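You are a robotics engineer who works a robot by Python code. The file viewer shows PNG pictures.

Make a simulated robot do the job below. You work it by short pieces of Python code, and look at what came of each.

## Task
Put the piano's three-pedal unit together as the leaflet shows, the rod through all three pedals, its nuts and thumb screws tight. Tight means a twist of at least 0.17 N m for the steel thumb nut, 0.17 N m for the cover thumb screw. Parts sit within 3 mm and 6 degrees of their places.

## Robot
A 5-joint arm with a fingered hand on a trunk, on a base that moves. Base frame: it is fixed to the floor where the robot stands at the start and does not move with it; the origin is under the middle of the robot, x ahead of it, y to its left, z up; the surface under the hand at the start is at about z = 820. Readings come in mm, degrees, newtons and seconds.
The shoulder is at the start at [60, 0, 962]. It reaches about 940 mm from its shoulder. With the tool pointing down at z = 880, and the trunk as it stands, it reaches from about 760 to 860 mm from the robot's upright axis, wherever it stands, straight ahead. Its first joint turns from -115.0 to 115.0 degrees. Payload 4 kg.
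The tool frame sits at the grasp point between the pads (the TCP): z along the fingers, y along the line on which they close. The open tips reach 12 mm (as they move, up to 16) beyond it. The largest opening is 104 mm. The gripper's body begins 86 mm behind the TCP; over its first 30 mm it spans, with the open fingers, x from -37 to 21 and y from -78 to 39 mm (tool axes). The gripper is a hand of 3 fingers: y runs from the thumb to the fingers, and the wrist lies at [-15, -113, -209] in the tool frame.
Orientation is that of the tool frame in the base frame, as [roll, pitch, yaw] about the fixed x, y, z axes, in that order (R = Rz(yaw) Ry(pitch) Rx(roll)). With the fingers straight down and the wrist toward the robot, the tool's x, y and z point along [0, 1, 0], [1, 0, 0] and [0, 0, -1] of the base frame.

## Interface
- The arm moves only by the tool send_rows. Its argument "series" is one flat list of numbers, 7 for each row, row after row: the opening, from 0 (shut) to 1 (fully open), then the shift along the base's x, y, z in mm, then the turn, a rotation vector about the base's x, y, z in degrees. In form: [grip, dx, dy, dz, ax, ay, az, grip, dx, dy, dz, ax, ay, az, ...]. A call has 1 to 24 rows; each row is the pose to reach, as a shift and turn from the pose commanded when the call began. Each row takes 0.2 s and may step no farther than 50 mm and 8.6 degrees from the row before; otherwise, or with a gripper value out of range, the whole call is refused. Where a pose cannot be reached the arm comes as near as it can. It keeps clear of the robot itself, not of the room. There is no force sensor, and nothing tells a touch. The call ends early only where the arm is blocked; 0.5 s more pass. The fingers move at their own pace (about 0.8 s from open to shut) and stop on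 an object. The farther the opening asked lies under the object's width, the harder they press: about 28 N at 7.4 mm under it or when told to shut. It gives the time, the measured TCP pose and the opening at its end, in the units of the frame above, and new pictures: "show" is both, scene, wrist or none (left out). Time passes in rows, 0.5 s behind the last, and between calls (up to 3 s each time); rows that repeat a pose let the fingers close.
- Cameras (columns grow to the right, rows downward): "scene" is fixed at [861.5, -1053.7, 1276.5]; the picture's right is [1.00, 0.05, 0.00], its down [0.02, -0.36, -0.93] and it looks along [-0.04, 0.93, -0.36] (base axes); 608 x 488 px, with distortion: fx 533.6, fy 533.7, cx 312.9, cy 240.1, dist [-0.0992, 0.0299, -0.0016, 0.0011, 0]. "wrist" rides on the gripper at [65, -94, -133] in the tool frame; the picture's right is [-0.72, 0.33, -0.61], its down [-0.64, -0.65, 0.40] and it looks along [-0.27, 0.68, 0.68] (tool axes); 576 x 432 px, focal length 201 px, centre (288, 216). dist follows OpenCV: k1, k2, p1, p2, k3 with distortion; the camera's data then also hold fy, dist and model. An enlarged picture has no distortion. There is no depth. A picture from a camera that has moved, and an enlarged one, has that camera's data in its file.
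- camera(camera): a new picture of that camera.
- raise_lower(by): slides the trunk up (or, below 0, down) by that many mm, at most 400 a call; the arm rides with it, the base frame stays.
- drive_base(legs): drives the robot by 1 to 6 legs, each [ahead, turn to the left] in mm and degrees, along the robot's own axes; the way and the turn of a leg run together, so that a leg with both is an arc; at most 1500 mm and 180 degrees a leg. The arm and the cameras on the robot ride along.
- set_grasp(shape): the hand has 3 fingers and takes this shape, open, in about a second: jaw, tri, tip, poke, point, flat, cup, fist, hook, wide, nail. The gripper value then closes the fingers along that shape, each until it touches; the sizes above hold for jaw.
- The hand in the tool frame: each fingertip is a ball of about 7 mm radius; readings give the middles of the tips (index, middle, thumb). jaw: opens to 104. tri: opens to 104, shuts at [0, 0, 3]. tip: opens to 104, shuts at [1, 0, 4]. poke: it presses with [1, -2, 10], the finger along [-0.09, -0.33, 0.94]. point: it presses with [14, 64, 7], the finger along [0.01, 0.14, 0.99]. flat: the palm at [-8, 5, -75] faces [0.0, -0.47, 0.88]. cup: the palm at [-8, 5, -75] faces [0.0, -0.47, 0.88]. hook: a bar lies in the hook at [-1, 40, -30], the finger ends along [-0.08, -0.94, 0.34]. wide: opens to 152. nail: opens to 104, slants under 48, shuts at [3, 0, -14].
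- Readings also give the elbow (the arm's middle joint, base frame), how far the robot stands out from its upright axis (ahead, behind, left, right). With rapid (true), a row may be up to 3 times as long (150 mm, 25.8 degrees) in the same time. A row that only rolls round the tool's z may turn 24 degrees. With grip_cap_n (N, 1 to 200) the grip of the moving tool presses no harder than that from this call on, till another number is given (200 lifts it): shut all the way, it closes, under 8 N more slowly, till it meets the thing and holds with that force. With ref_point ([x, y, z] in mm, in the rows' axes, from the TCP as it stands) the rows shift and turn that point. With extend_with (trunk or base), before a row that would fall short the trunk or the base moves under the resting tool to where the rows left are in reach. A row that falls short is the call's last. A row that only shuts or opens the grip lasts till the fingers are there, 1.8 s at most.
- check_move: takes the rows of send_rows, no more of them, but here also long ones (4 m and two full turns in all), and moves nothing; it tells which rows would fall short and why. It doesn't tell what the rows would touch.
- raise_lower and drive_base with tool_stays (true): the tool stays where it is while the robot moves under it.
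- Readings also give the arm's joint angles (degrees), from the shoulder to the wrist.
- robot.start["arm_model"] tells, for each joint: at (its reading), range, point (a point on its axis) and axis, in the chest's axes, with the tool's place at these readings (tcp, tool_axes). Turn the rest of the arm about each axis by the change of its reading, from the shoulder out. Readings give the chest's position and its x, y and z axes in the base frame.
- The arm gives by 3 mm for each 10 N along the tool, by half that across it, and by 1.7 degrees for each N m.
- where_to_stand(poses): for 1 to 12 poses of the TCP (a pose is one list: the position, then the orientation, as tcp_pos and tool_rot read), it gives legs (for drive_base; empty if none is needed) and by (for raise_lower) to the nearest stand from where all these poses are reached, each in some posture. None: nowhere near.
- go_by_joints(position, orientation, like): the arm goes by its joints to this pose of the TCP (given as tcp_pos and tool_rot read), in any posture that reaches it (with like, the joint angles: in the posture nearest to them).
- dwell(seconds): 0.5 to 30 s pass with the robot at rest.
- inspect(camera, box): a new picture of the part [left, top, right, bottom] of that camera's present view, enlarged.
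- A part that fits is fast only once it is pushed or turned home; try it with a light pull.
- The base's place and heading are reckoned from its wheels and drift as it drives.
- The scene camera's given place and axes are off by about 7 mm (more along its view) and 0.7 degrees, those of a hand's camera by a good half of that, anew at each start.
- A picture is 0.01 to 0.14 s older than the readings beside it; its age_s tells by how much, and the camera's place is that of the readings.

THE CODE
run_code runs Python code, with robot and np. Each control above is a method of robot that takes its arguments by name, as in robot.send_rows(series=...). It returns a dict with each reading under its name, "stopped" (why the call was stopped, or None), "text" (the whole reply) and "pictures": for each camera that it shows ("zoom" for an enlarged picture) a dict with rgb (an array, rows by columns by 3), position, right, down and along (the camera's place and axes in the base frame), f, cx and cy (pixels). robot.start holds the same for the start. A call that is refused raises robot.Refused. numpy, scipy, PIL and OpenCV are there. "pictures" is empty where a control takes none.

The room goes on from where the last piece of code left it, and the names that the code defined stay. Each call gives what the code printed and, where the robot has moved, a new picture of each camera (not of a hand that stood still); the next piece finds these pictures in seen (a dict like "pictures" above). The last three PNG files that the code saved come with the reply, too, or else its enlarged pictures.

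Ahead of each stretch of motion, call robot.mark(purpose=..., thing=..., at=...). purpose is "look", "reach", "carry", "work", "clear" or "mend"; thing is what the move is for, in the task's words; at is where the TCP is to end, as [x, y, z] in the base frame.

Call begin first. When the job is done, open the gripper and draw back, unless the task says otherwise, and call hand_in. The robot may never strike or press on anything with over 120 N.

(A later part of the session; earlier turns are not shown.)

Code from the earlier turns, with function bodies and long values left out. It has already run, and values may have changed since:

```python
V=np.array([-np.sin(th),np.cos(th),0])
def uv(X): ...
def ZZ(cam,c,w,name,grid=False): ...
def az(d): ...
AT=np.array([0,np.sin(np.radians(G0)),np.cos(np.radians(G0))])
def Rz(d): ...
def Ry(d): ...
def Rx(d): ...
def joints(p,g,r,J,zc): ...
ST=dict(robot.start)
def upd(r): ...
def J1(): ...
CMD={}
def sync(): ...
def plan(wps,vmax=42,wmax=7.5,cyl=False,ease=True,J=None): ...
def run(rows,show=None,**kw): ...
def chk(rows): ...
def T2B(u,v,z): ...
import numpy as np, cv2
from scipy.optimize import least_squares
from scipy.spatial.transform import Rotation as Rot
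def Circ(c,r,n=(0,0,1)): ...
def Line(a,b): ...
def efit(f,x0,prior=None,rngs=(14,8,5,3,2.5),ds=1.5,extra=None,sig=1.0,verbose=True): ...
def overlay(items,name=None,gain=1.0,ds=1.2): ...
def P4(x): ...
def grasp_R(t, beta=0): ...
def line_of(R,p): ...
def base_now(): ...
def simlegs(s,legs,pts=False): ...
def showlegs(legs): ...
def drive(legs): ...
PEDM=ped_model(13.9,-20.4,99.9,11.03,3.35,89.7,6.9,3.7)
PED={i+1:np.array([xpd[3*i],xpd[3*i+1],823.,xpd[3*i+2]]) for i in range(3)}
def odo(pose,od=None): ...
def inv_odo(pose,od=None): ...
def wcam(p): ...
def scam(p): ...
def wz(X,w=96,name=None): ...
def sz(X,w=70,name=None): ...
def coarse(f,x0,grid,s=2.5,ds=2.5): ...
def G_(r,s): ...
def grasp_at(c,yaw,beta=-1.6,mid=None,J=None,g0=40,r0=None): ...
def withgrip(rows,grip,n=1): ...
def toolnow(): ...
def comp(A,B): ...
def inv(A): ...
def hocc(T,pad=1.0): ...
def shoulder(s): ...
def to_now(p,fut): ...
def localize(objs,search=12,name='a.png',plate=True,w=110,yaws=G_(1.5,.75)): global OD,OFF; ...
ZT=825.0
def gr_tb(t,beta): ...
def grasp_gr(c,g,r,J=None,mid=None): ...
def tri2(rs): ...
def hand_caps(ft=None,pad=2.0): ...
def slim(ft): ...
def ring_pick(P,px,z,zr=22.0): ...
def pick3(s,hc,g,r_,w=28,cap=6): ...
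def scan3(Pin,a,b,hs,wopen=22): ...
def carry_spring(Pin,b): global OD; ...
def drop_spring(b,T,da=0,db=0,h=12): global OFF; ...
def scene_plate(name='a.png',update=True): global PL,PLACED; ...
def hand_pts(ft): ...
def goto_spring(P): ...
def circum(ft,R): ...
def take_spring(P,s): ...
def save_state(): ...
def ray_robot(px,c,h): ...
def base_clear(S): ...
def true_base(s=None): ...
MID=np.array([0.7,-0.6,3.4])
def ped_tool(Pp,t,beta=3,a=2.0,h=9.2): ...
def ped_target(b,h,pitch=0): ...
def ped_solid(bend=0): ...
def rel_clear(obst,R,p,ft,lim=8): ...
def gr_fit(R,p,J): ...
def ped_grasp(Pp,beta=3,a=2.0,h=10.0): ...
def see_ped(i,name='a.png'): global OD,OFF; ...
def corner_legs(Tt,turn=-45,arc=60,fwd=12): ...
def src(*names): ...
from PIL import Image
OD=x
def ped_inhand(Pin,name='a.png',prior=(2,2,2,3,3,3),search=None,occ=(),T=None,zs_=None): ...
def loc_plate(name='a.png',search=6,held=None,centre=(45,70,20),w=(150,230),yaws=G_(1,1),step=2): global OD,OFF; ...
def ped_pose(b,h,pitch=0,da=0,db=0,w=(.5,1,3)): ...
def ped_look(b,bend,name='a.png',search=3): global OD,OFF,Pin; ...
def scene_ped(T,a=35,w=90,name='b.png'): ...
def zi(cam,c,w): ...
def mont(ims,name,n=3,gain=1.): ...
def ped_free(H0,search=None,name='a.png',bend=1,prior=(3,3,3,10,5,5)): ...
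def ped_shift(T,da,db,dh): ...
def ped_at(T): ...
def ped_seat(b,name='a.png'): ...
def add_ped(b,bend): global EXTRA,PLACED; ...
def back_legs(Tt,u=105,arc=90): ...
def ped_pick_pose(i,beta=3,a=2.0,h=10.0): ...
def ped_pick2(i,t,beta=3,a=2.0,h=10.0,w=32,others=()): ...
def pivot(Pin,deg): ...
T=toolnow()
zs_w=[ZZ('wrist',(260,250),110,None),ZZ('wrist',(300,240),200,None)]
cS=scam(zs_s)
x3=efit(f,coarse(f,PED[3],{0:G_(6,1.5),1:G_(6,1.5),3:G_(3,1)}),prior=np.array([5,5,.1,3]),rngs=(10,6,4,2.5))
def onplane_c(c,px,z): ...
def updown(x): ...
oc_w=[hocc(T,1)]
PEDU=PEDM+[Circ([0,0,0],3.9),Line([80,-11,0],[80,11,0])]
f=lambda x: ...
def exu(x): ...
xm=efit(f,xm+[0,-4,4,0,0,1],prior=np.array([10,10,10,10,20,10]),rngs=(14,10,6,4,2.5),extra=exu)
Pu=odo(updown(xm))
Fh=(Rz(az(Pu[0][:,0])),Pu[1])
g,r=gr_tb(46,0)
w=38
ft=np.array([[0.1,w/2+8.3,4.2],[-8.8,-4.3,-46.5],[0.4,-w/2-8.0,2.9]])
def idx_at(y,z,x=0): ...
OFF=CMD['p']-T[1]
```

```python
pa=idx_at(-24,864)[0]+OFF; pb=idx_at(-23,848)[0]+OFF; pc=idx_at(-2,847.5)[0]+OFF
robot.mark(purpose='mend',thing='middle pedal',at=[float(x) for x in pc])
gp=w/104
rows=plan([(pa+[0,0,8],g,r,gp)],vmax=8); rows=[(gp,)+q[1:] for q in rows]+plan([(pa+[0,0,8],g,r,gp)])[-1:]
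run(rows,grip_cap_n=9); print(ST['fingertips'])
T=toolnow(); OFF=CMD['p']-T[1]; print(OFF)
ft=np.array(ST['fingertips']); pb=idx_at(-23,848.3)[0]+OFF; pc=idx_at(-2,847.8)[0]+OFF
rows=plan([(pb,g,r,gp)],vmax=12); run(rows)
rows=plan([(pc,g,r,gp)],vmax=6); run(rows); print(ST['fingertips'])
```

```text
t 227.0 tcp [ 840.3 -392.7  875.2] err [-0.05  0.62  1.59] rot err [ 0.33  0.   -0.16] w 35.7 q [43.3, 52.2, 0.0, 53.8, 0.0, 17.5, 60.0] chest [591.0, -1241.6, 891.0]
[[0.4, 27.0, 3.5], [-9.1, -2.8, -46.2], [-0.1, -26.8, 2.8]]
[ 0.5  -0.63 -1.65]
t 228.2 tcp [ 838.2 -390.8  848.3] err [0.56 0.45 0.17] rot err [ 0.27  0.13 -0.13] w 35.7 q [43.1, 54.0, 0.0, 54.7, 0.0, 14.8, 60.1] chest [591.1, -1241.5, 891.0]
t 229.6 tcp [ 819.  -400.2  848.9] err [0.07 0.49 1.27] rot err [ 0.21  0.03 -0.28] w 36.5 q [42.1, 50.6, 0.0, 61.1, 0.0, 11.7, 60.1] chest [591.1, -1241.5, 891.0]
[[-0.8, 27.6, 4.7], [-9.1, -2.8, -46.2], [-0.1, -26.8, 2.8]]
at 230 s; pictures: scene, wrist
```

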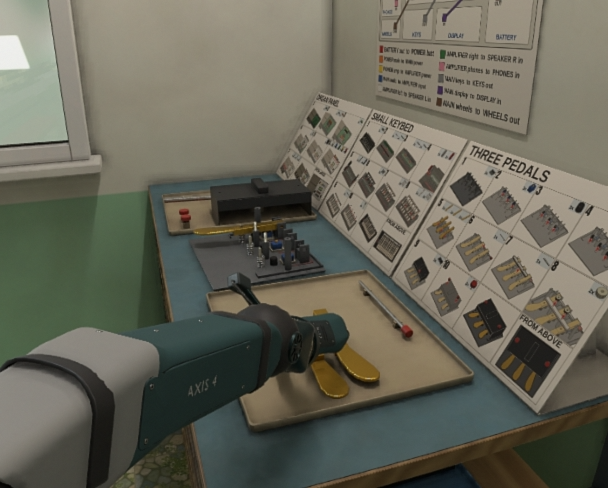

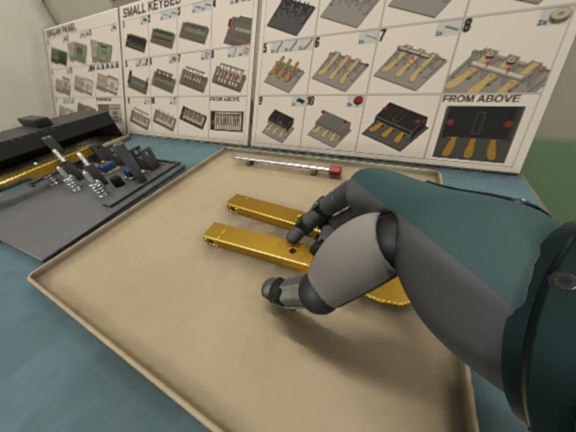

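```python
T=toolnow(); OFF=CMD['p']-T[1]; print(OFF)
zs_w=[ZZ('wrist',(250,235),110,None),ZZ('wrist',(280,235),170,None)]
def f(x):
    od=OD; Pm=updown(np.r_[x[0],x[1],ZT+13.9,x[2],0,0]); P3=P4(np.r_[x[3],x[4],ZT,x[5]]); d=np.array([0,0,x[6]])
    A=odo((Pm[0],Pm[1]+d)); B=odo((P3[0],P3[1]+d))
    return [(wcam(z),PEDU,A,[hocc(T,1)]) for z in zs_w[:1]]+[(wcam(z),PEDM,B,[hocc(T,1),(PEDM,A)]) for z in zs_w[1:]]
x0=np.r_[xm[0]-5,xm[1]-2,112,PED[3][[0,1,3]],0]
x=coarse(f,x0,{0:G_(9,1.5),1:G_(6,1.5),2:G_(6,1.5)},s=3)
x=efit(f,x,prior=np.array([10,10,10,1,1,1,1]),rngs=(12,8,5,3,2.5)); print(x); overlay(f(x),'a.png')
PU=np.r_[x[0],x[1],ZT+13.9,x[2],0,0]; PED[3]=np.r_[x[3],x[4],ZT,x[5]]; OD[2]+=x[6]
Pm=updown(PU); print('hole',uv(Pm[1]),'rod hole',uv(Pm[0]@[89.7,0,7]+Pm[1]),'toe',uv(Pm[0]@[-112,0,14]+Pm[1]),'yaw',PU[3]-21.3)
P3=P4(PED[3]); print('right heel',uv(P3[0]@[89.7,0,7]+P3[1]))
zi_=zi('scene',(340,365),90); Image.fromarray(zi_).save('b.png')
```

```text
[-0.59 -1.26 -0.52]
fit [(286, 0.24), (253, 0.51)] sd [0.08 0.22 0.05 0.2  0.31 0.15 0.21]
[ 832.49 -384.    113.91  870.34 -358.39  107.96   -0.71]
hole [ 636.13 -660.17  838.9 ] rod hole [ 632.05 -570.56  831.9 ] toe [ 641.23 -772.05  824.9 ] yaw 92.60616308502595
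right heel [ 685.94 -560.51  832.  ]
at 230 s; pictures: a.png, b.png
```

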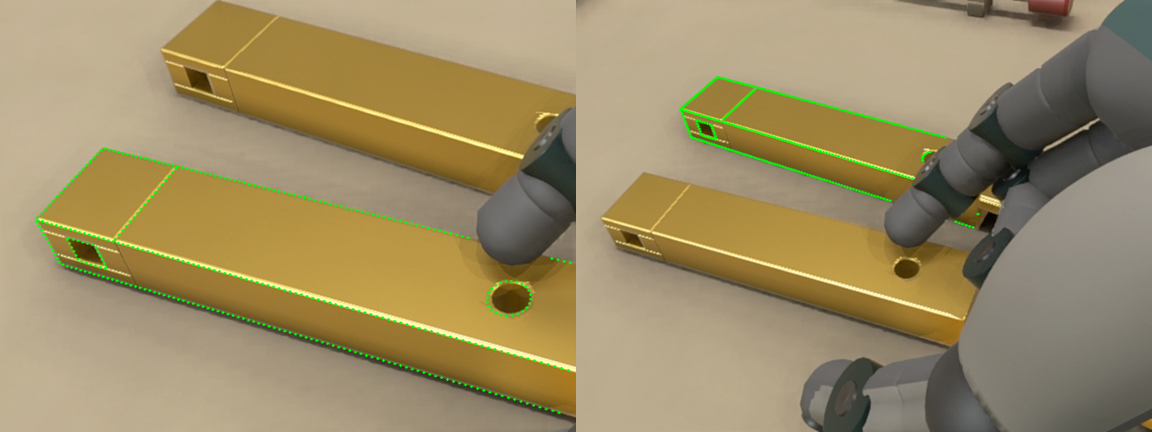

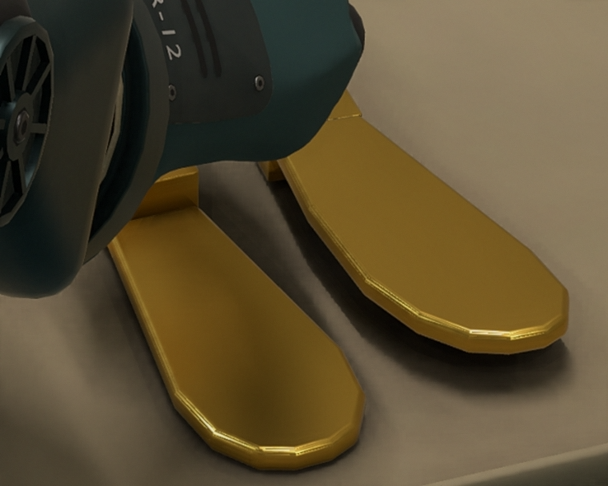

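```python
def heel_tool(t,beta=1.5,h=7.6,a=89.7):
    Pm=odo(updown(PU)); Ph=(Rz(az(Pm[0][:,0])),Pm[1]-[0,0,13.9]); return ped_tool(Ph,t,beta,a,h)
Tt=heel_tool(42); Wl,al=line_of(*Tt); n=np.array([-al[1],al[0]])
d=least_squares(lambda d:(shoulder(simlegs(base_now(),[[d[0],0]]))[:2]-Wl)@n,[200.]).x[0]; legs=[[d,0]]; showlegs(legs)
e=simlegs(base_now(),legs); g,r=gr_fit(Tt[0],Tt[1],shoulder(e)); print(g,r,true_base(e))
ph=to_now(Tt[1]+[0,0,45],e); print(uv(ph))
rows=plan([(CMD['p']+[0,0,22],CMD['g'],CMD['r'],0.33),(ph,g,r,0.31)]); print([uv(q[1]).round() for q in rows])
run(rows); drive(legs)
T=toolnow(); OFF=CMD['p']-T[1]
T,Zs=localize([(PEDU,comp(updown(PU),(np.eye(3),np.zeros(3))),260),(PEDM,P4(PED[3]),260)],search=6,plate=False)
```

```text
legs [[169.4, 0.0]] centre [   98.41 -1202.06] heading 90.5 shoulder [   97.94 -1142.06] gaps (163, 1332)
52.479001305586934 57.49759400160367 [  112.88 -1208.13    91.9 ]
[ 635.57 -749.94  878.27]
[array([ 617., -671.,  866.]), array([ 624., -701.,  877.]), array([ 632., -736.,  878.]), array([ 636., -750.,  878.])]
t 230.9 tcp [ 863.7 -466.9  880.1] err [-0.87  0.95  1.83] rot err [-0.01  0.06  0.05] w 33.5 q [46.9, 40.5, 0.0, 71.3, 0.0, 15.7, 57.5] chest [591.1, -1241.5, 891.0]
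 t 232.5 base [  529.   -1083.7    111.65] shoulder [   98.85 -1141.83   892.68] heading 90.3471401243275 tcp [ 634.56 -580.56  880.6 ] w 33.5
fit [(107, 0.55), (65, 0.41)] sd [0.54 0.27 0.5  0.13]
OD [ 8.01 -4.38 -1.31 -2.14] change [ 0.16  0.73  0.06 -0.69]
OFF [ 0.64 -1.12  1.69]
at 233 s; pictures: scene, wrist, a.png
```

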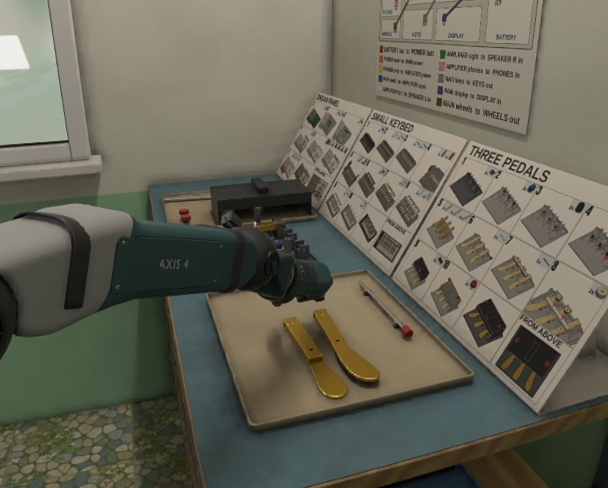

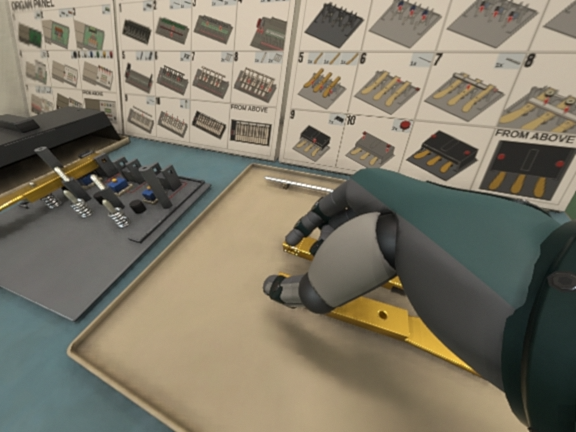

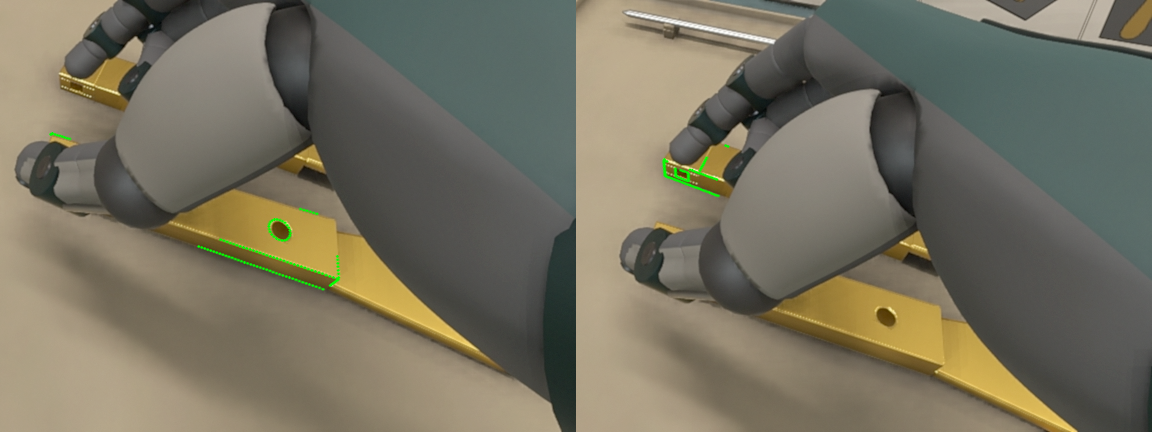

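```python
OD[3]=-1.5
T,Zs=localize([(PEDU,updown(PU),200),(PEDM,P4(PED[3]),260)],search=0,plate=False,name=None)
print(true_base())
def W2O(u,v,z): return odo((np.eye(3),np.array(T2B(u,v,z),float)))[1]
for d in (0,40,60,80):
    e=simlegs(base_now(),[[d,0]]); J=shoulder(e); Pm=odo(updown(PU)); c=Pm[0]@[89.7,0,6.3]+Pm[1]
    p,g,r,R=grasp_at(c,az(Pm[0][:,0])-90,1.5,J=J,g0=50,r0=55); t=np.degrees(np.arccos(-R[2,2]))
    g1,r1=gr_tb(-45,0); c1=W2O(737,-500,833); p1,R1=grasp_gr(c1,g1,r1,J=J)
    print(d,'pick t',round(t,1),'lay yaw',round(az(R1[:,1])-21.3-OD[3]-90,1),joints(p1,g1,r1,J,892))
```

```text
fit [(100, 0.6), (63, 0.41)] sd [0.52 0.24 0.48 0.12]
OD [ 8.21 -4.37 -1.17 -2.22] change [ 0.2   0.01  0.14 -0.72]
OFF [ 0.64 -1.12  1.69]
[  123.86 -1215.54    92.57]
0 pick t 43.8 lay yaw 1.5 (np.float64(67.4142120258964), None, None, None, np.float64(728.7014874429831))
40 pick t 39.7 lay yaw -0.3 (np.float64(65.57905921237136), None, None, None, np.float64(701.5402546868451))
60 pick t 37.8 lay yaw -1.3 (np.float64(64.61735882272718), np.float64(65.53426009728672), np.float64(31.299210992494366), np.float64(27.549419383755207), np.float64(688.3340257756581))
80 pick t 36.0 lay yaw -2.3 (np.float64(63.62510147844404), np.float64(60.16088276875549), np.float64(41.48831268738701), np.float64(22.733695017393785), np.float64(675.3928856901083))
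at 233 s; pictures: 843_zoom.png, 845_zoom.png
```

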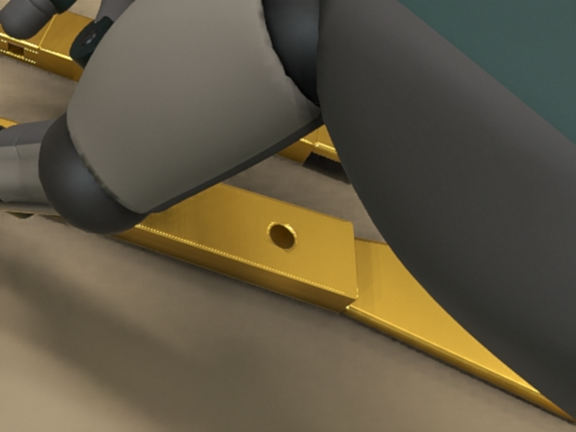

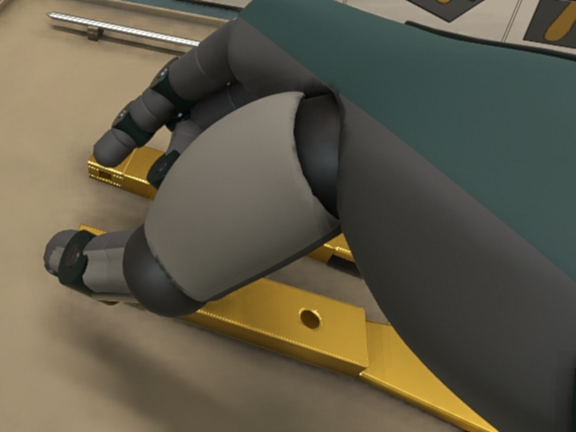

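```python
OD[3]=-1.55
r_=upd(robot.drive_base(legs=[[85,0]],tool_stays=True)); print(r_['text'][:600]); sync(); print(CMD['p'],CMD['g'],CMD['r'],true_base())
```

```text
clock: 233.5
tcp_pos: [802.3, -311.8, 879.0]
tool_rot: [-178.2, -41.7, 111.0]
width: 33.5
shape: tip
fingertips: [[0.0, 23.9, 4.1], [-8.6, -4.6, -46.8], [0.5, -23.8, 2.6]]
joint angles: [47.5, 38.9, 0.0, 74.0, 0.0, 14.6, 57.1]
elbow: [610.1, -799.4, 1131.3]
trunk travel left (down, up): [-405.0, 585.0]
robot x, y, heading: [526.0, -1074.2, 111.9]
stands out: [619.0, 286.0, 326.0, 588.0]
chest position: [523.7, -1072.6, 891.9]
chest axes: [[-0.3691, 0.9294, 0.0002], [-0.9294, -0.3691, 0.0], [0.0001, -0.0002, 1.0]]
cut short: leg 1
[ 802.3 -311.8  879. ] 52.40197104554989 56.89718544844924 [  113.28 -1197.17    91.91]
at 233 s; pictures: scene, wrist
```

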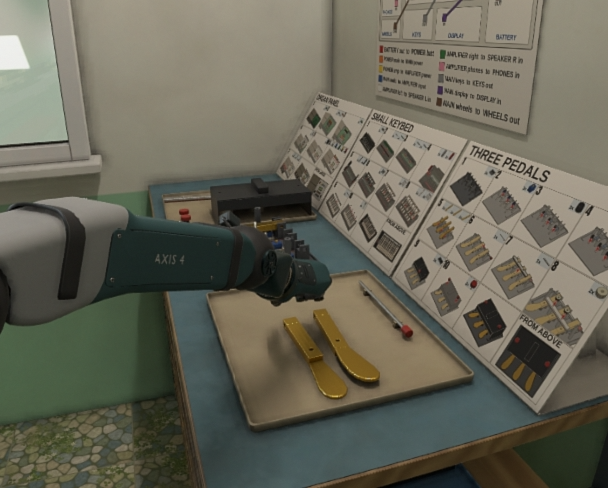

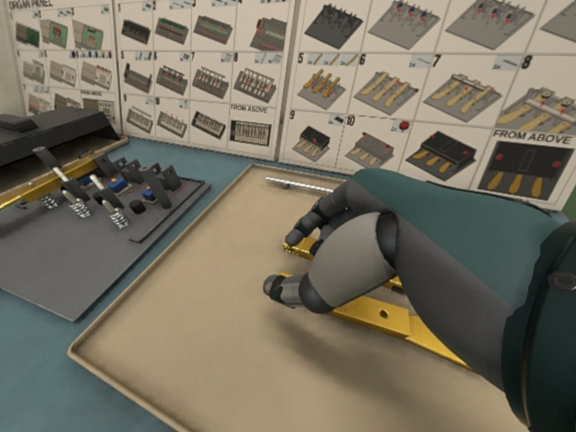

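```python
drive([[72,0]])
def heel_pose(h,a=89.7,beta=1.5):
    Pm=odo(updown(PU)); c=Pm[0]@[a,0,13.9-h]+Pm[1]; return grasp_at(c,az(Pm[0][:,0])-90,beta,g0=50,r0=55)
p,g,r,R=heel_pose(7.6); print(p,g,r)
rows=plan([(p+[0,0,34]+V*12,g,r,0.3),(p+[0,0,20],g,r,0.3)],vmax=30); run(rows)
def see_up(name='a.png'):
    global OFF,PU
    T=toolnow(); OFF=CMD['p']-T[1]; Pm=odo(updown(PU)); zs_=[wz(Pm[0]@np.array([a,0,0.])+Pm[1],w_) for a,w_ in ((85,70),(10,200))]
    g_=lambda x:odo(updown(np.r_[x[:4],0,0]))
    f=lambda x:[(wcam(z),PEDU,g_(x),[hocc(T,0.5)]) for z in zs_]
    x=coarse(f,PU[:4],{0:G_(3,1),1:G_(3,1)},s=2)
    x=efit(f,x,prior=np.array([3,3,1,.5]),rngs=(10,6,4,2.5),ds=1.0); print('PU',x,x-PU[:4],'OFF',OFF); PU=np.r_[x,0,0]; overlay(f(x),name)
    I_=inv(g_(x)); print('tips',[I_[0]@(T[0]@np.array(t)+T[1])+I_[1] for t in np.array(ST['fingertips'])[[0,2]]]); return T
T=see_up()
```

```text
t 234.5 base [  497.9  -1007.9    111.61] shoulder [   97.44 -1059.92   890.94] heading 90.31095978698067 tcp [ 633.14 -509.6   879.1 ] w 33.5
[ 801.78 -309.62  833.82] 47.71200628435307 50.127165635627414
t 235.7 tcp [ 803.1 -310.9  853.2] err [ 1.32 -1.28 -0.62] rot err [-0.05 -0.13  0.01] w 32.1 q [51.6, 33.9, 0.0, 83.9, 0.0, 14.5, 50.0] chest [497.9, -1007.6, 890.9]
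fit [(62, 0.2), (166, 0.43)] sd [0.1  0.08 0.26 0.07]
PU [ 832.58 -388.06  839.29  113.64] [ 0.1  -4.06  0.39 -0.27] OFF [-0.8   1.29 -0.56]
tips [array([ 91.16,  24.65, -12.3 ]), array([ 91.69, -21.23, -13.96])]
at 236 s; pictures: scene, wrist, a.png
```

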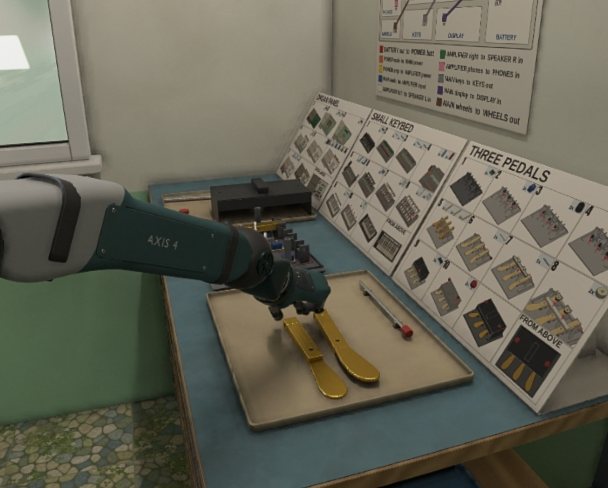

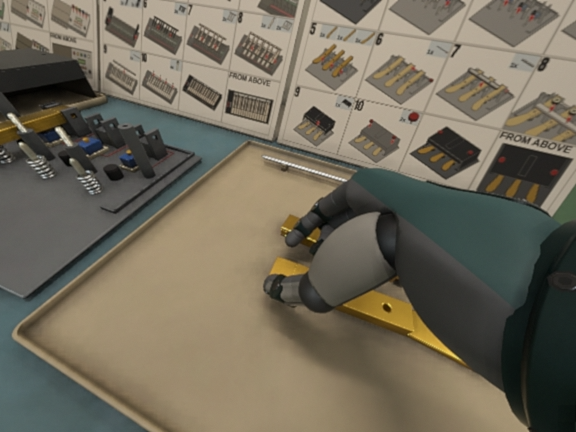

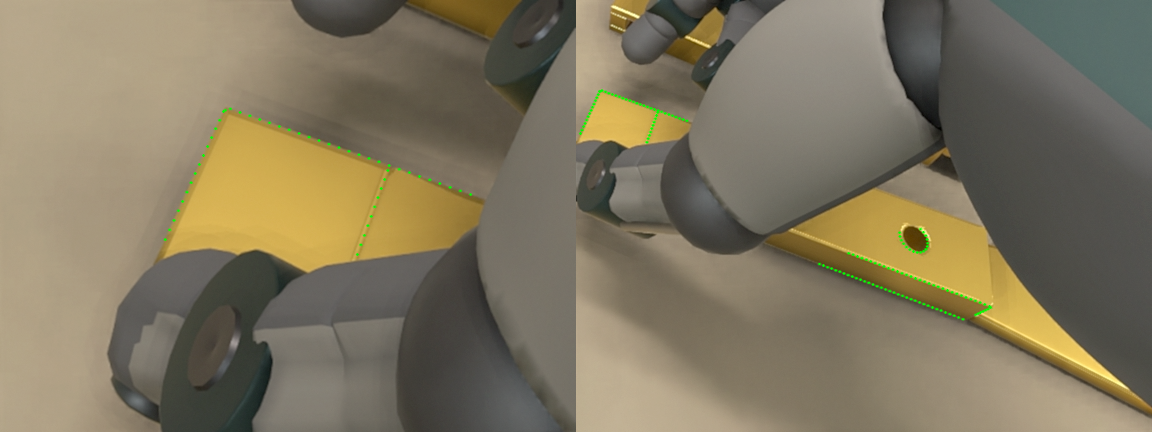

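```python
OD[:3]+=[0.1,-4.06,0.39]; PU[:3]-=[0.1,-4.06,0.39]
p,g,r,R=heel_pose(8.3,beta=0.5); print(p,g,r)
run(plan([(p+OFF,g,r,0.29)],vmax=9))
T=see_up()
```

```text
[ 802.24 -313.58  834.88] 49.048796826811326 50.24834716598659
t 236.8 tcp [ 802.5 -313.1  835.2] err [ 1.06 -0.82  0.89] rot err [-0.18 -0.08 -0.05] w 32.0 q [51.7, 34.5, 0.0, 86.6, 0.0, 10.0, 50.0] chest [497.8, -1007.7, 890.9]
fit [(128, 0.57), (110, 0.48)] sd [0.14 0.13 0.3  0.06]
PU [ 832.37 -383.7   838.03  113.77] [-0.12  0.29 -0.87  0.14] OFF [-1.39  0.94 -1.09]
tips [array([88.92, 24.47,  5.5 ]), array([ 89.32, -21.72,   4.53])]
at 237 s; pictures: scene, wrist, a.png
```

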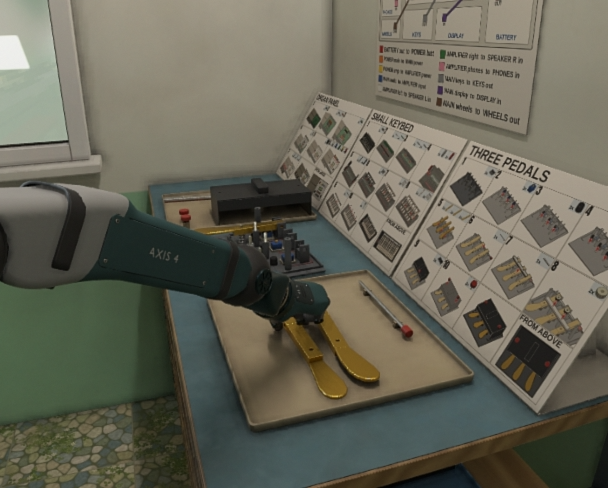

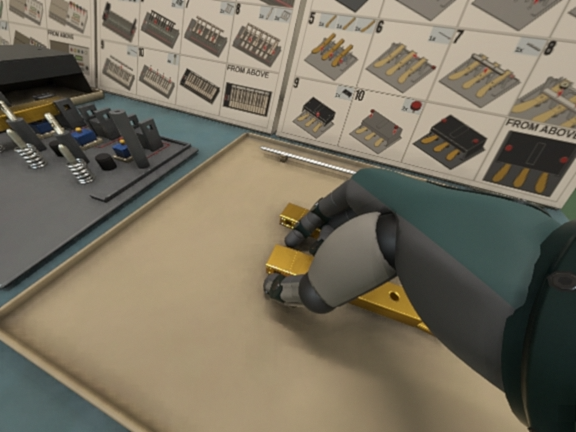

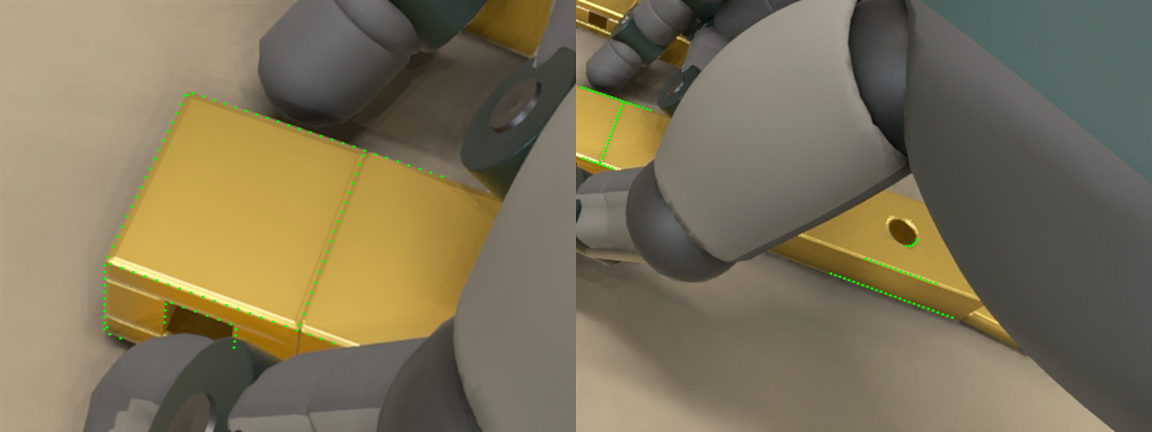

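```python
Pm=odo(updown(PU)); p1=CMD['p']+Pm[0]@np.array([0.5,-1.4,1.3])
rows=plan([(p1,g,r,0.29)]); rows=withgrip(rows,0,2)
run(rows,grip_cap_n=9); print(ST['fingertips'])
T=see_up('b.png'); Pm=odo(updown(PU))
TOE=Pm[0]@np.array([-112,0,13.9])+Pm[1]; HD=Pm[0][:,0].copy(); HD[2]=0; HD/=np.linalg.norm(HD)
c0=T[0]@MID+T[1]; L0=np.linalg.norm(c0-TOE); th0=np.degrees(np.arcsin((c0-TOE)[2]/L0)); lat=(c0-TOE)-HD*((c0-TOE)@HD); lat[2]=0; print(L0,th0,lat)
def arc_pose(th,TOE,HD,L,beta=0.5,lat=0,r0=None):
    c=TOE+lat+L*(HD*np.cos(np.radians(th))+np.array([0,0,np.sin(np.radians(th))])); return c
def hinge_pose(c,psi,beta=0.5):
    p,g,r,R=grasp_at(c,psi,beta,g0=CMD['g'],r0=CMD['r']); return p+OFF,g,r
PSI0=az(HD)-90
p,g,r=hinge_pose(arc_pose(12,TOE,HD,L0,lat=lat),PSI0); print(p-CMD['p'],g,r)
run(plan([(p,g,r,0)],vmax=12)); print(ST['fingertips'])
```

```text
t 237.9 tcp [ 802.4 -313.5  835.5] err [ 2.45 -1.15  2.49] rot err [ 0.13 -0.31 -0.18] w 16.7 q [51.7, 34.4, 0.0, 87.0, 0.0, 9.4, 50.0] chest [497.8, -1007.8, 890.9]
[[1.4, 15.8, 4.9], [-8.6, -4.6, -46.8], [-0.3, -19.9, 3.5]]
fit [(95, 0.33), (96, 0.34)] sd [0.14 0.13 0.31 0.07]
PU [ 832.62 -383.94  838.98  113.57] [ 0.25 -0.24  0.95 -0.2 ] OFF [-2.75  1.56 -3.7 ]
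tips [array([90.7 , 16.46,  4.71]), array([ 88.41, -19.23,   4.45])]
201.4650164955726 2.861743967670248 [0.06 0.03 0.  ]
[ 1.56 -3.83 31.84] 48.83568564444395 49.88351234755101
t 239.2 tcp [ 803.7 -318.3  864.6] err [ 2.19 -2.12 -0.26] rot err [ 0.2  -0.1  -0.15] w 16.9 q [51.9, 31.9, 0.0, 85.8, 0.0, 13.3, 49.9] chest [497.9, -1007.4, 890.9]
[[-0.5, 13.5, 4.3], [-7.9, -3.3, -57.7], [0.1, -18.1, 2.7]]
at 239 s; pictures: scene, wrist, b.png
```

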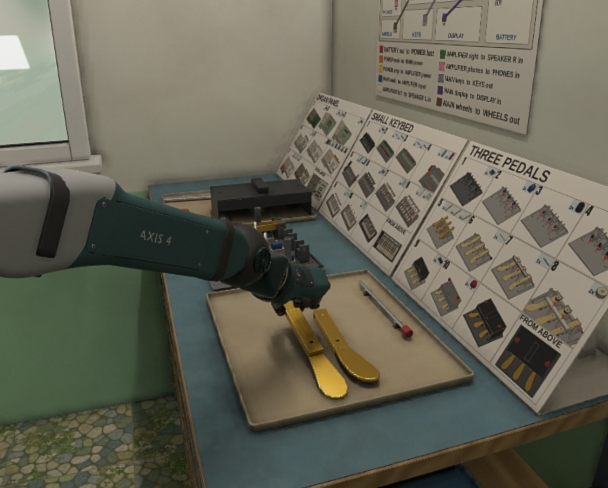

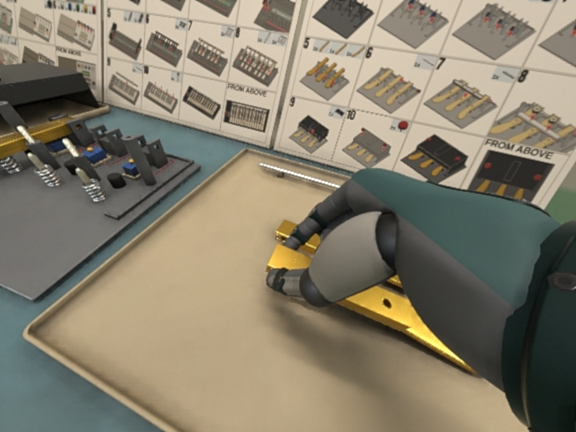

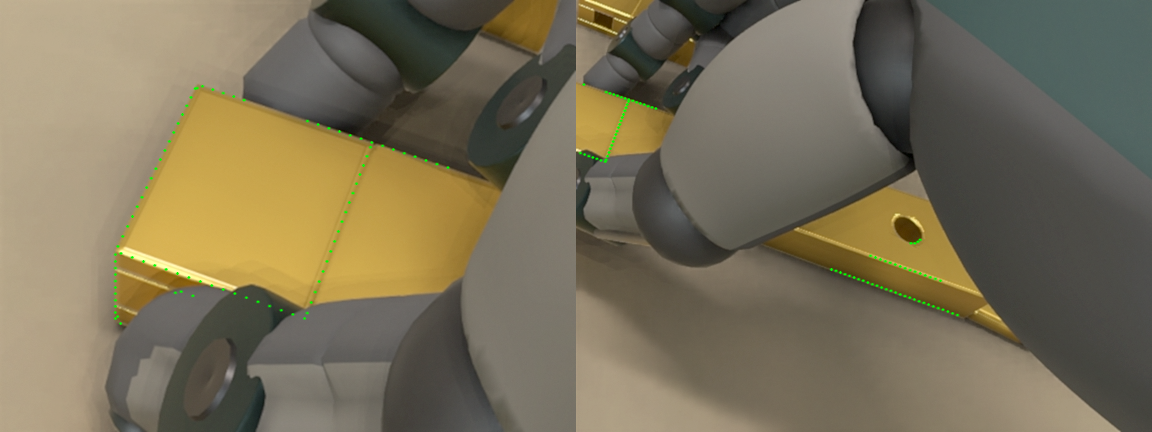

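```python
def heel_look(H0,name='a.png',search=None,scene=True,prior=(2,2,2,3,5,3)):
    global OFF
    T=toolnow(); OFF=CMD['p']-T[1]; piv=np.array([89.7,0,6.9])
    zs_=[wz(H0[0]@np.array([a,0,0.])+H0[1],w_) for a,w_ in ((88,60),(10,200))]
    zsc=sz(inv_odo(H0)[1],130)
    def g_(x): R=H0[0]@Rot.from_rotvec(np.radians(x[3:6])).as_matrix(); return (R,H0[0]@(piv+x[:3])+H0[1]-R@piv)
    f=lambda x:[(wcam(z),PEDU,g_(x),[hocc(T,0.5)]) for z in zs_]+([(scam(zsc),PEDU,inv_odo(g_(x),OD+np.r_[x[6:9],0]),[(hand_caps(None,2),inv_odo(T))])] if scene else [])
    x=coarse(f,np.zeros(9),search,s=3) if search else np.zeros(9)
    x=efit(f,x,prior=np.r_[prior,2,2,1],rngs=(12,8,5,3,2.5),ds=1.0); print(x); overlay(f(x),name); H=g_(x)
    I_=inv(H); print('tips',[I_[0]@(T[0]@np.array(t)+T[1])+I_[1] for t in np.array(ST['fingertips'])[[0,2]]])
    ax=H[0][:,0]; print('elev',np.degrees(np.arcsin(ax[2])),'az',az(ax)-21.3-OD[3],'lat tilt',np.degrees(np.arcsin(H[0][2,1])),'toe',uv(inv_odo((H[0],H[0]@[-112,0,10.5]+H[1]))[1]))
    return T,H
def hinge_H(T,elev,psi):
    R=Rz(psi+90)@Ry(-elev)@Rx(180); c=T[0]@np.array(ST['fingertips'])[[0,2]].mean(0)+T[1]; return (R,c-R@np.array([89.7,0,5.5]))
T=toolnow(); T,H=heel_look(hinge_H(T,9.5,PSI0),search={2:G_(2,1),1:G_(1,1),4:G_(2,1),5:G_(2,1)})
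```

```text
fit [(93, 0.43), (146, 0.56), (391, 0.22)] sd [0.03 0.19 0.28 0.3  0.15 0.09 0.15 1.11 0.68]
[ 0.23  1.02  0.36 -3.74 -0.29 -0.48  1.31  1.11  0.25]
tips [array([89.43, 14.8 ,  7.07]), array([ 89.5 , -16.6 ,   3.08])]
elev 9.19505570293138 az 92.75395132416408 lat tilt 3.7735045301879366 toe [ 640.66 -771.35  825.25]
at 239 s; pictures: a.png
```

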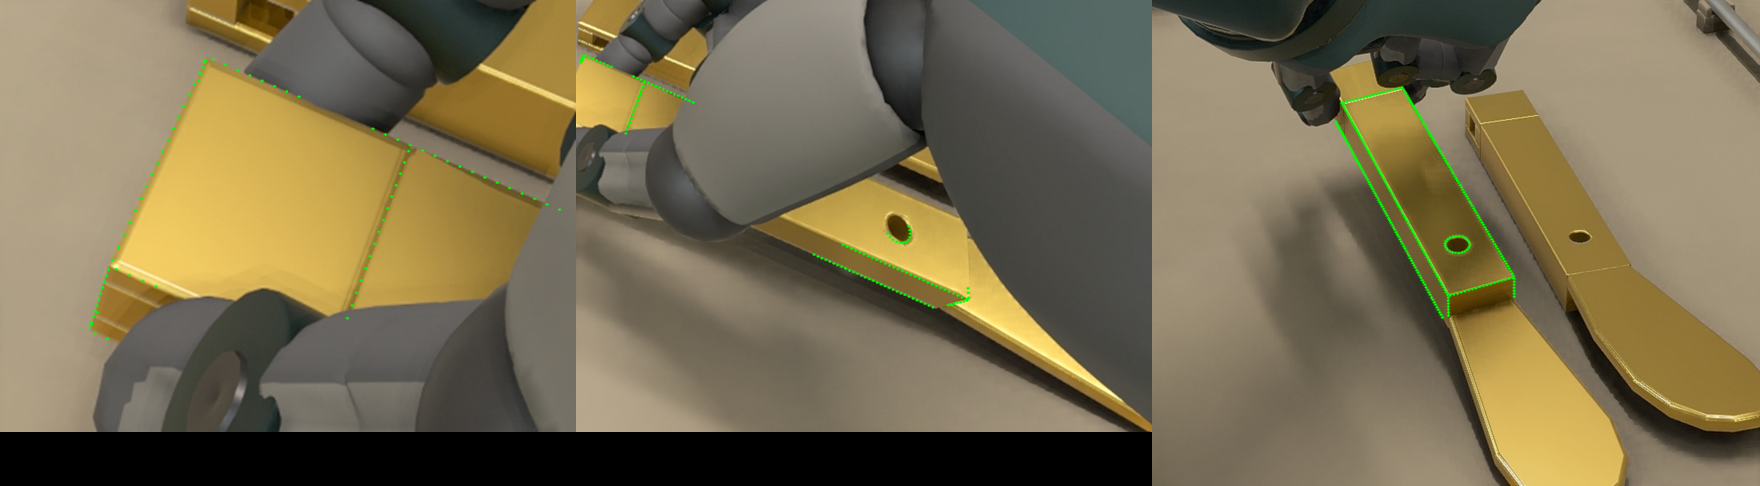

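```python
ftm=lambda: np.array(ST['fingertips'])[[0,2]].mean(0)
def hinge_pose(c,psi,beta=0.5):
    p,g,r,R=grasp_at(c,psi,beta,g0=CMD['g'],r0=CMD['r'],mid=MIDH); return p+OFF,g,r
MIDH=np.array([-0.2,-1.5,3.5])
c=T[0]@MIDH+T[1]; TOE=H[0]@np.array([-112,0,13.9])+H[1]; L0=np.linalg.norm(c-TOE); HD=c-TOE; HD[2]=0; HD/=np.linalg.norm(HD); print(L0,uv(TOE),az(HD)-21.3-OD[3])
wps=[hinge_pose(arc_pose(th,TOE,HD,L0),PSI0)+(0,) for th in (20,30,38,45)]
for w_ in wps: print(uv(w_[0]),w_[1:],joints(w_[0],w_[1],w_[2],J1(),891))
rows=plan(wps,vmax=22); chk(rows); run(rows); print(ST['fingertips'])
T=toolnow(); T,H=heel_look(hinge_H(T,43,PSI0),search={2:G_(2,1),1:G_(1,1),3:G_(4,4),4:G_(2,1),5:G_(2,1)})
```

```text
201.65336699688035 [ 635.84 -781.45  821.12] 92.95323690287442
[ 632.1  -593.69  893.02] (np.float64(48.56883455366236), np.float64(49.42052560808236), 0) (np.float64(59.40748041331034), np.float64(29.585702484805324), np.float64(84.4457961573636), np.float64(17.399666804168717), np.float64(564.1606473896617))
[ 632.47 -608.47  924.92] (np.float64(47.765345463779504), np.float64(47.98279204442277), 0) (np.float64(58.46015519635297), np.float64(26.801554371466615), np.float64(82.96156211700853), np.float64(22.471538047745355), np.float64(569.4326425813102))
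[ 632.85 -624.13  948.28] (np.float64(46.948570491406784), np.float64(46.44796026790596), 0) (np.float64(57.432429885042254), np.float64(24.655020695499665), np.float64(81.87875427201219), np.float64(26.51765454108137), np.float64(573.2186187416165))
[ 633.25 -640.36  966.76] (np.float64(46.1373887484778), np.float64(44.84153497990956), 0) (np.float64(56.33970311273062), np.float64(22.85295682364284), np.float64(81.05625046250658), np.float64(29.95340396537277), np.float64(576.0603050980236))
t 241.0 tcp [ 824.  -366.   967.8] err [1.4  0.59 1.04] rot err [ 0.   -0.17  0.04] w 15.4 q [55.4, 22.8, 0.0, 81.0, 0.0, 29.9, 44.7] chest [497.8, -1007.4, 890.9]
[[1.2, 14.0, 4.4], [-7.6, -1.7, -58.9], [-0.4, -17.5, 3.5]]
fit [(123, 0.48), (201, 0.54), (370, 0.18)] sd [0.17 0.17 0.21 0.25 0.12 0.07 0.15 0.98 0.61]
[-0.37  1.3  -0.62 -4.99  1.03  0.23  1.83  0.61  0.47]
tips [array([90.74, 14.4 ,  8.09]), array([ 89.42, -16.85,   3.94])]
elev 44.04073664680083 az 92.0176010352218 lat tilt 3.4617450581145803 toe [ 640.19 -769.66  822.17]
at 241 s; pictures: scene, wrist, a.png
```

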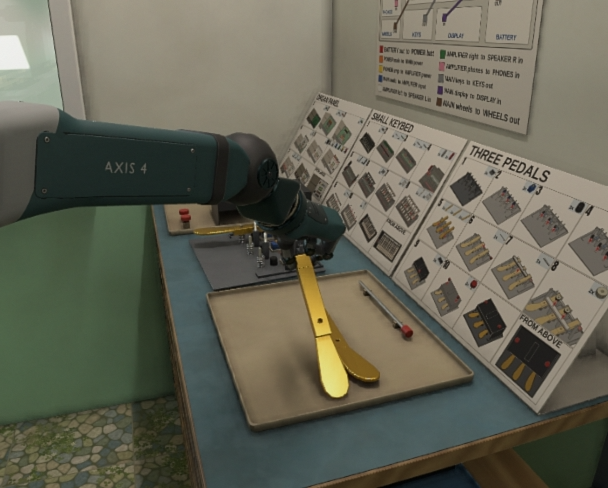

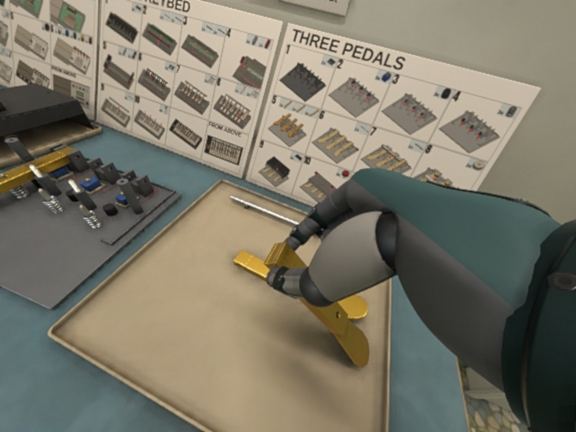

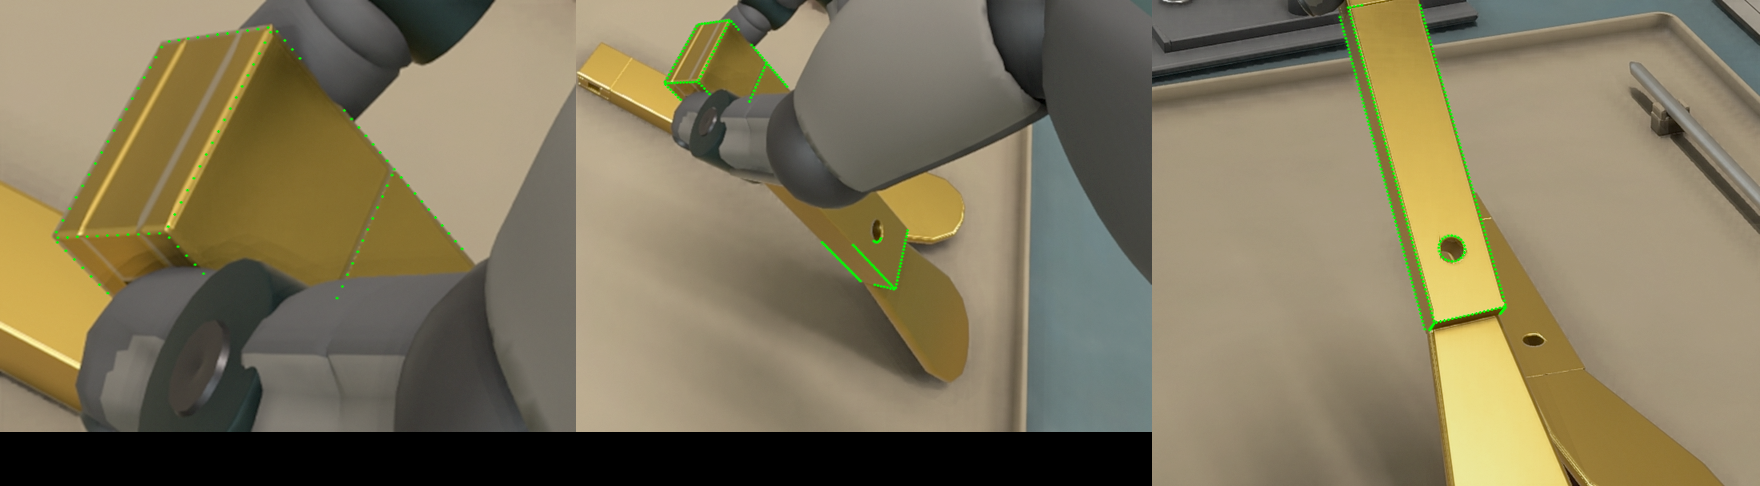

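```python
AT_=-104.5
c=T[0]@MIDH+T[1]; TOE=H[0]@np.array([AT_,0,13.9])+H[1]; L0=np.linalg.norm(c-TOE); HD=c-TOE; HD[2]=0; HD/=np.linalg.norm(HD); print(L0,uv(TOE),az(HD)-21.3-OD[3])
wps=[hinge_pose(arc_pose(th,TOE,HD,L0)+[0,0,dz],PSI0)+(0,) for th,dz in ((56,0),(66,0.5),(75,1.5),(79,6),(80,14))]
rows=plan(wps,vmax=20); chk(rows); run(rows); print(ST['fingertips'])
T=toolnow(); T,H=heel_look(hinge_H(T,83,PSI0),search={3:G_(4,4),4:G_(8,1),5:G_(4,1)})
```

```text
194.28977599209782 [ 635.42 -772.54  824.17] 92.71507185927604
t 243.1 tcp [ 862.3 -460.7 1031.6] err [ 1.65 -2.12  0.22] rot err [-0.33  0.03 -0.  ] w 15.3 q [62.8, 15.4, 0.0, 78.6, 0.0, 44.4, 34.4] chest [498.0, -1007.4, 890.9]
[[1.5, 12.5, 3.8], [-7.6, -1.7, -58.9], [1.2, -15.6, 3.2]]
fit [(81, 0.3), (254, 0.29), (319, 0.29)] sd [0.34 0.21 0.03 0.18 0.05 0.08 0.21 1.09 0.68]
[-0.27  0.25 -2.67  1.44  0.26  2.16  1.43  0.23  0.98]
tips [array([90.12, 13.82,  8.1 ]), array([ 89.78, -14.28,   8.25])]
elev 82.89943520209643 az 74.49298116452958 lat tilt -2.316519525577107 toe [ 631.91 -750.38  828.24]
at 243 s; pictures: scene, wrist, a.png
```

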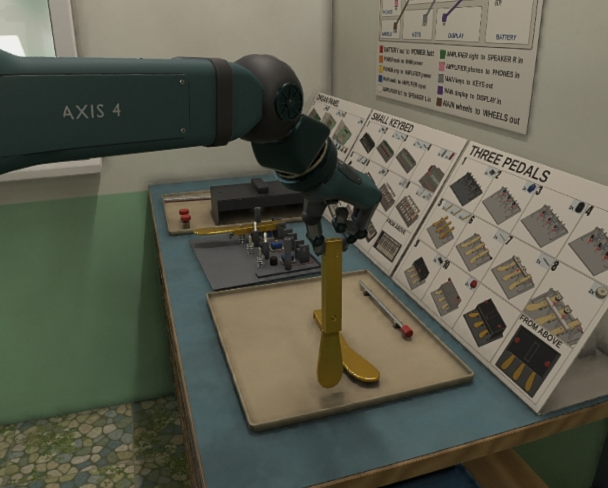

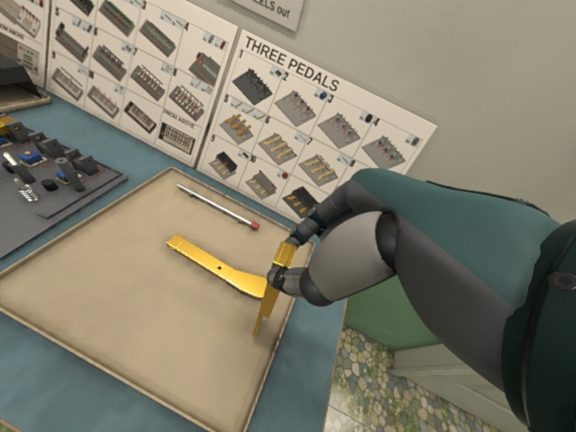

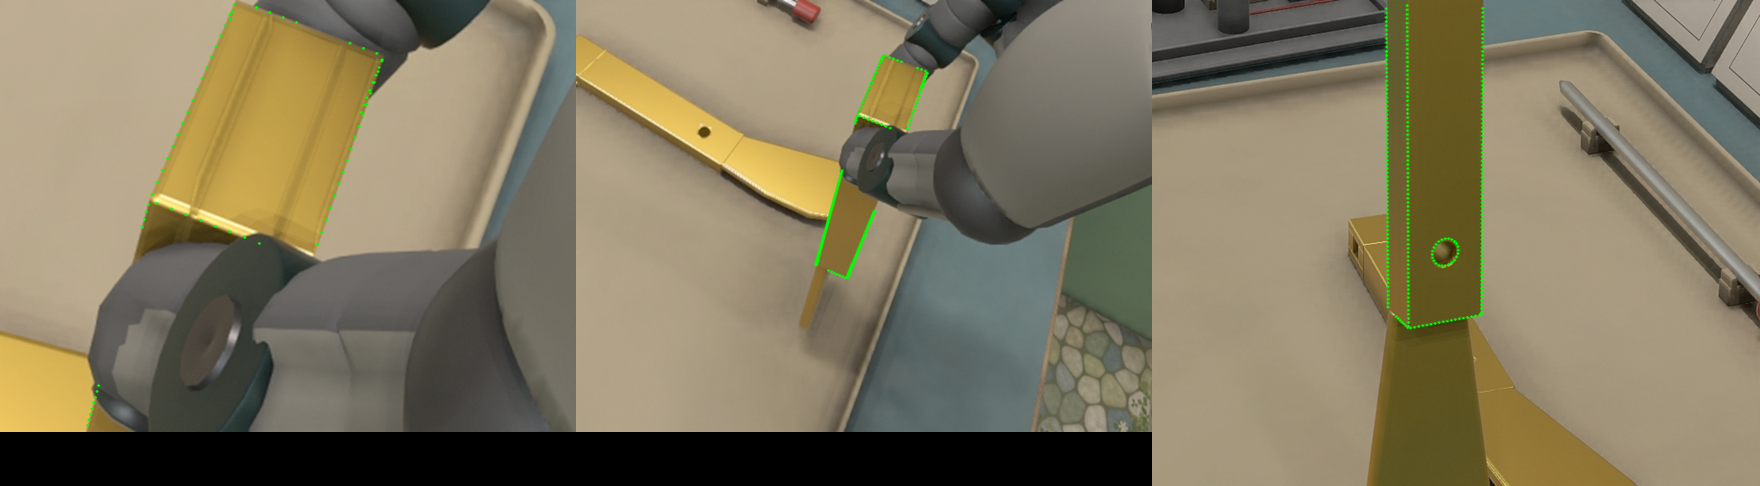

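```python
MIDH=np.array([0.8,-1.5,3.5])
c=T[0]@MIDH+T[1]; cu=uv(inv_odo((np.eye(3),c))[1]); print(cu)
PSI1=21.3+OD[3]+87.3
wps=[]
for s,dz in ((0.12,8),(0.35,13),(0.6,13),(0.82,10),(1,2)):
    cc_=W2O(cu[0]+(522-cu[0])*s,cu[1]+(-497-cu[1])*s,cu[2]+dz); psi=PSI0+(PSI1-PSI0)*s
    p,g,r,R=grasp_at(cc_,psi,0.5,g0=wps[-1][1] if wps else CMD['g'],r0=wps[-1][2] if wps else CMD['r'],mid=MIDH); wps.append((p+OFF,g,r,0)); print(uv(p),g,r,joints(p,g,r,J1(),891))
rows=plan(wps,vmax=22,wmax=6); print(len(rows)); chk(rows); run(rows); print(ST['fingertips'])
T=toolnow(); T,H=heel_look(hinge_H(T,82,PSI1),search={2:G_(2,2),3:G_(3,3),4:G_(10,1),5:G_(3,1)})
```

```text
[ 638.57 -729.15 1028.72]
[ 623.27 -712.91 1039.08] 39.25082364012904 25.175725746582664 (np.float64(52.08849542638613), np.float64(18.87106522996654), np.float64(71.10738971386758), np.float64(50.77072141603682), np.float64(608.0432197754186))
[ 597.97 -657.59 1044.35] 36.77735288720892 8.15969115783224 (np.float64(58.29178936064484), np.float64(24.947645773118893), np.float64(59.80754390001073), np.float64(58.46745743966147), np.float64(638.806333096101))
[ 569.81 -597.68 1044.49] 36.933780913636376 -10.190807882271477 (np.float64(64.91610762166418), np.float64(30.386601696002707), np.float64(50.95249338014585), np.float64(61.72712401021505), np.float64(658.5919085806964))
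[ 544.56 -545.34 1041.51] 39.67657086643366 -26.962772784188214 (np.float64(70.51456266848517), np.float64(32.92412057730055), np.float64(48.19619410149585), np.float64(59.203114454769945), np.float64(663.9537399241381))
[ 523.61 -502.94 1033.39] 44.72619654146351 -41.81825474508578 (np.float64(74.87368763130691), np.float64(31.81505208053644), np.float64(53.43079857570286), np.float64(50.027952802297186), np.float64(653.4456465566146))
18
t 247.0 tcp [ 673.3 -277.3 1034.2] err [ 4.34 -0.34  0.3 ] rot err [-0.02 -0.02 -0.09] w 15.7 q [36.8, 32.0, 0.0, 53.0, 0.0, 50.4, -42.0] chest [497.9, -1007.6, 891.4]
[[-0.2, 12.5, 4.0], [-7.6, -1.7, -58.9], [1.2, -15.6, 3.2]]
fit [(129, 0.38), (422, 0.43), (398, 0.1)] sd [0.2  0.18 0.19 0.14 0.06 0.07 0.36 1.4  0.65]
[-0.35  1.07 -0.93 -2.1   1.9   2.78  1.31  0.04  0.06]
tips [array([90.4 , 13.  ,  6.15]), array([ 89.63, -15.13,   6.64])]
elev 83.36240798408292 az 152.87114266589688 lat tilt -2.49645146149359 toe [ 540.1  -506.02  830.56]
at 247 s; pictures: scene, wrist, a.png
```

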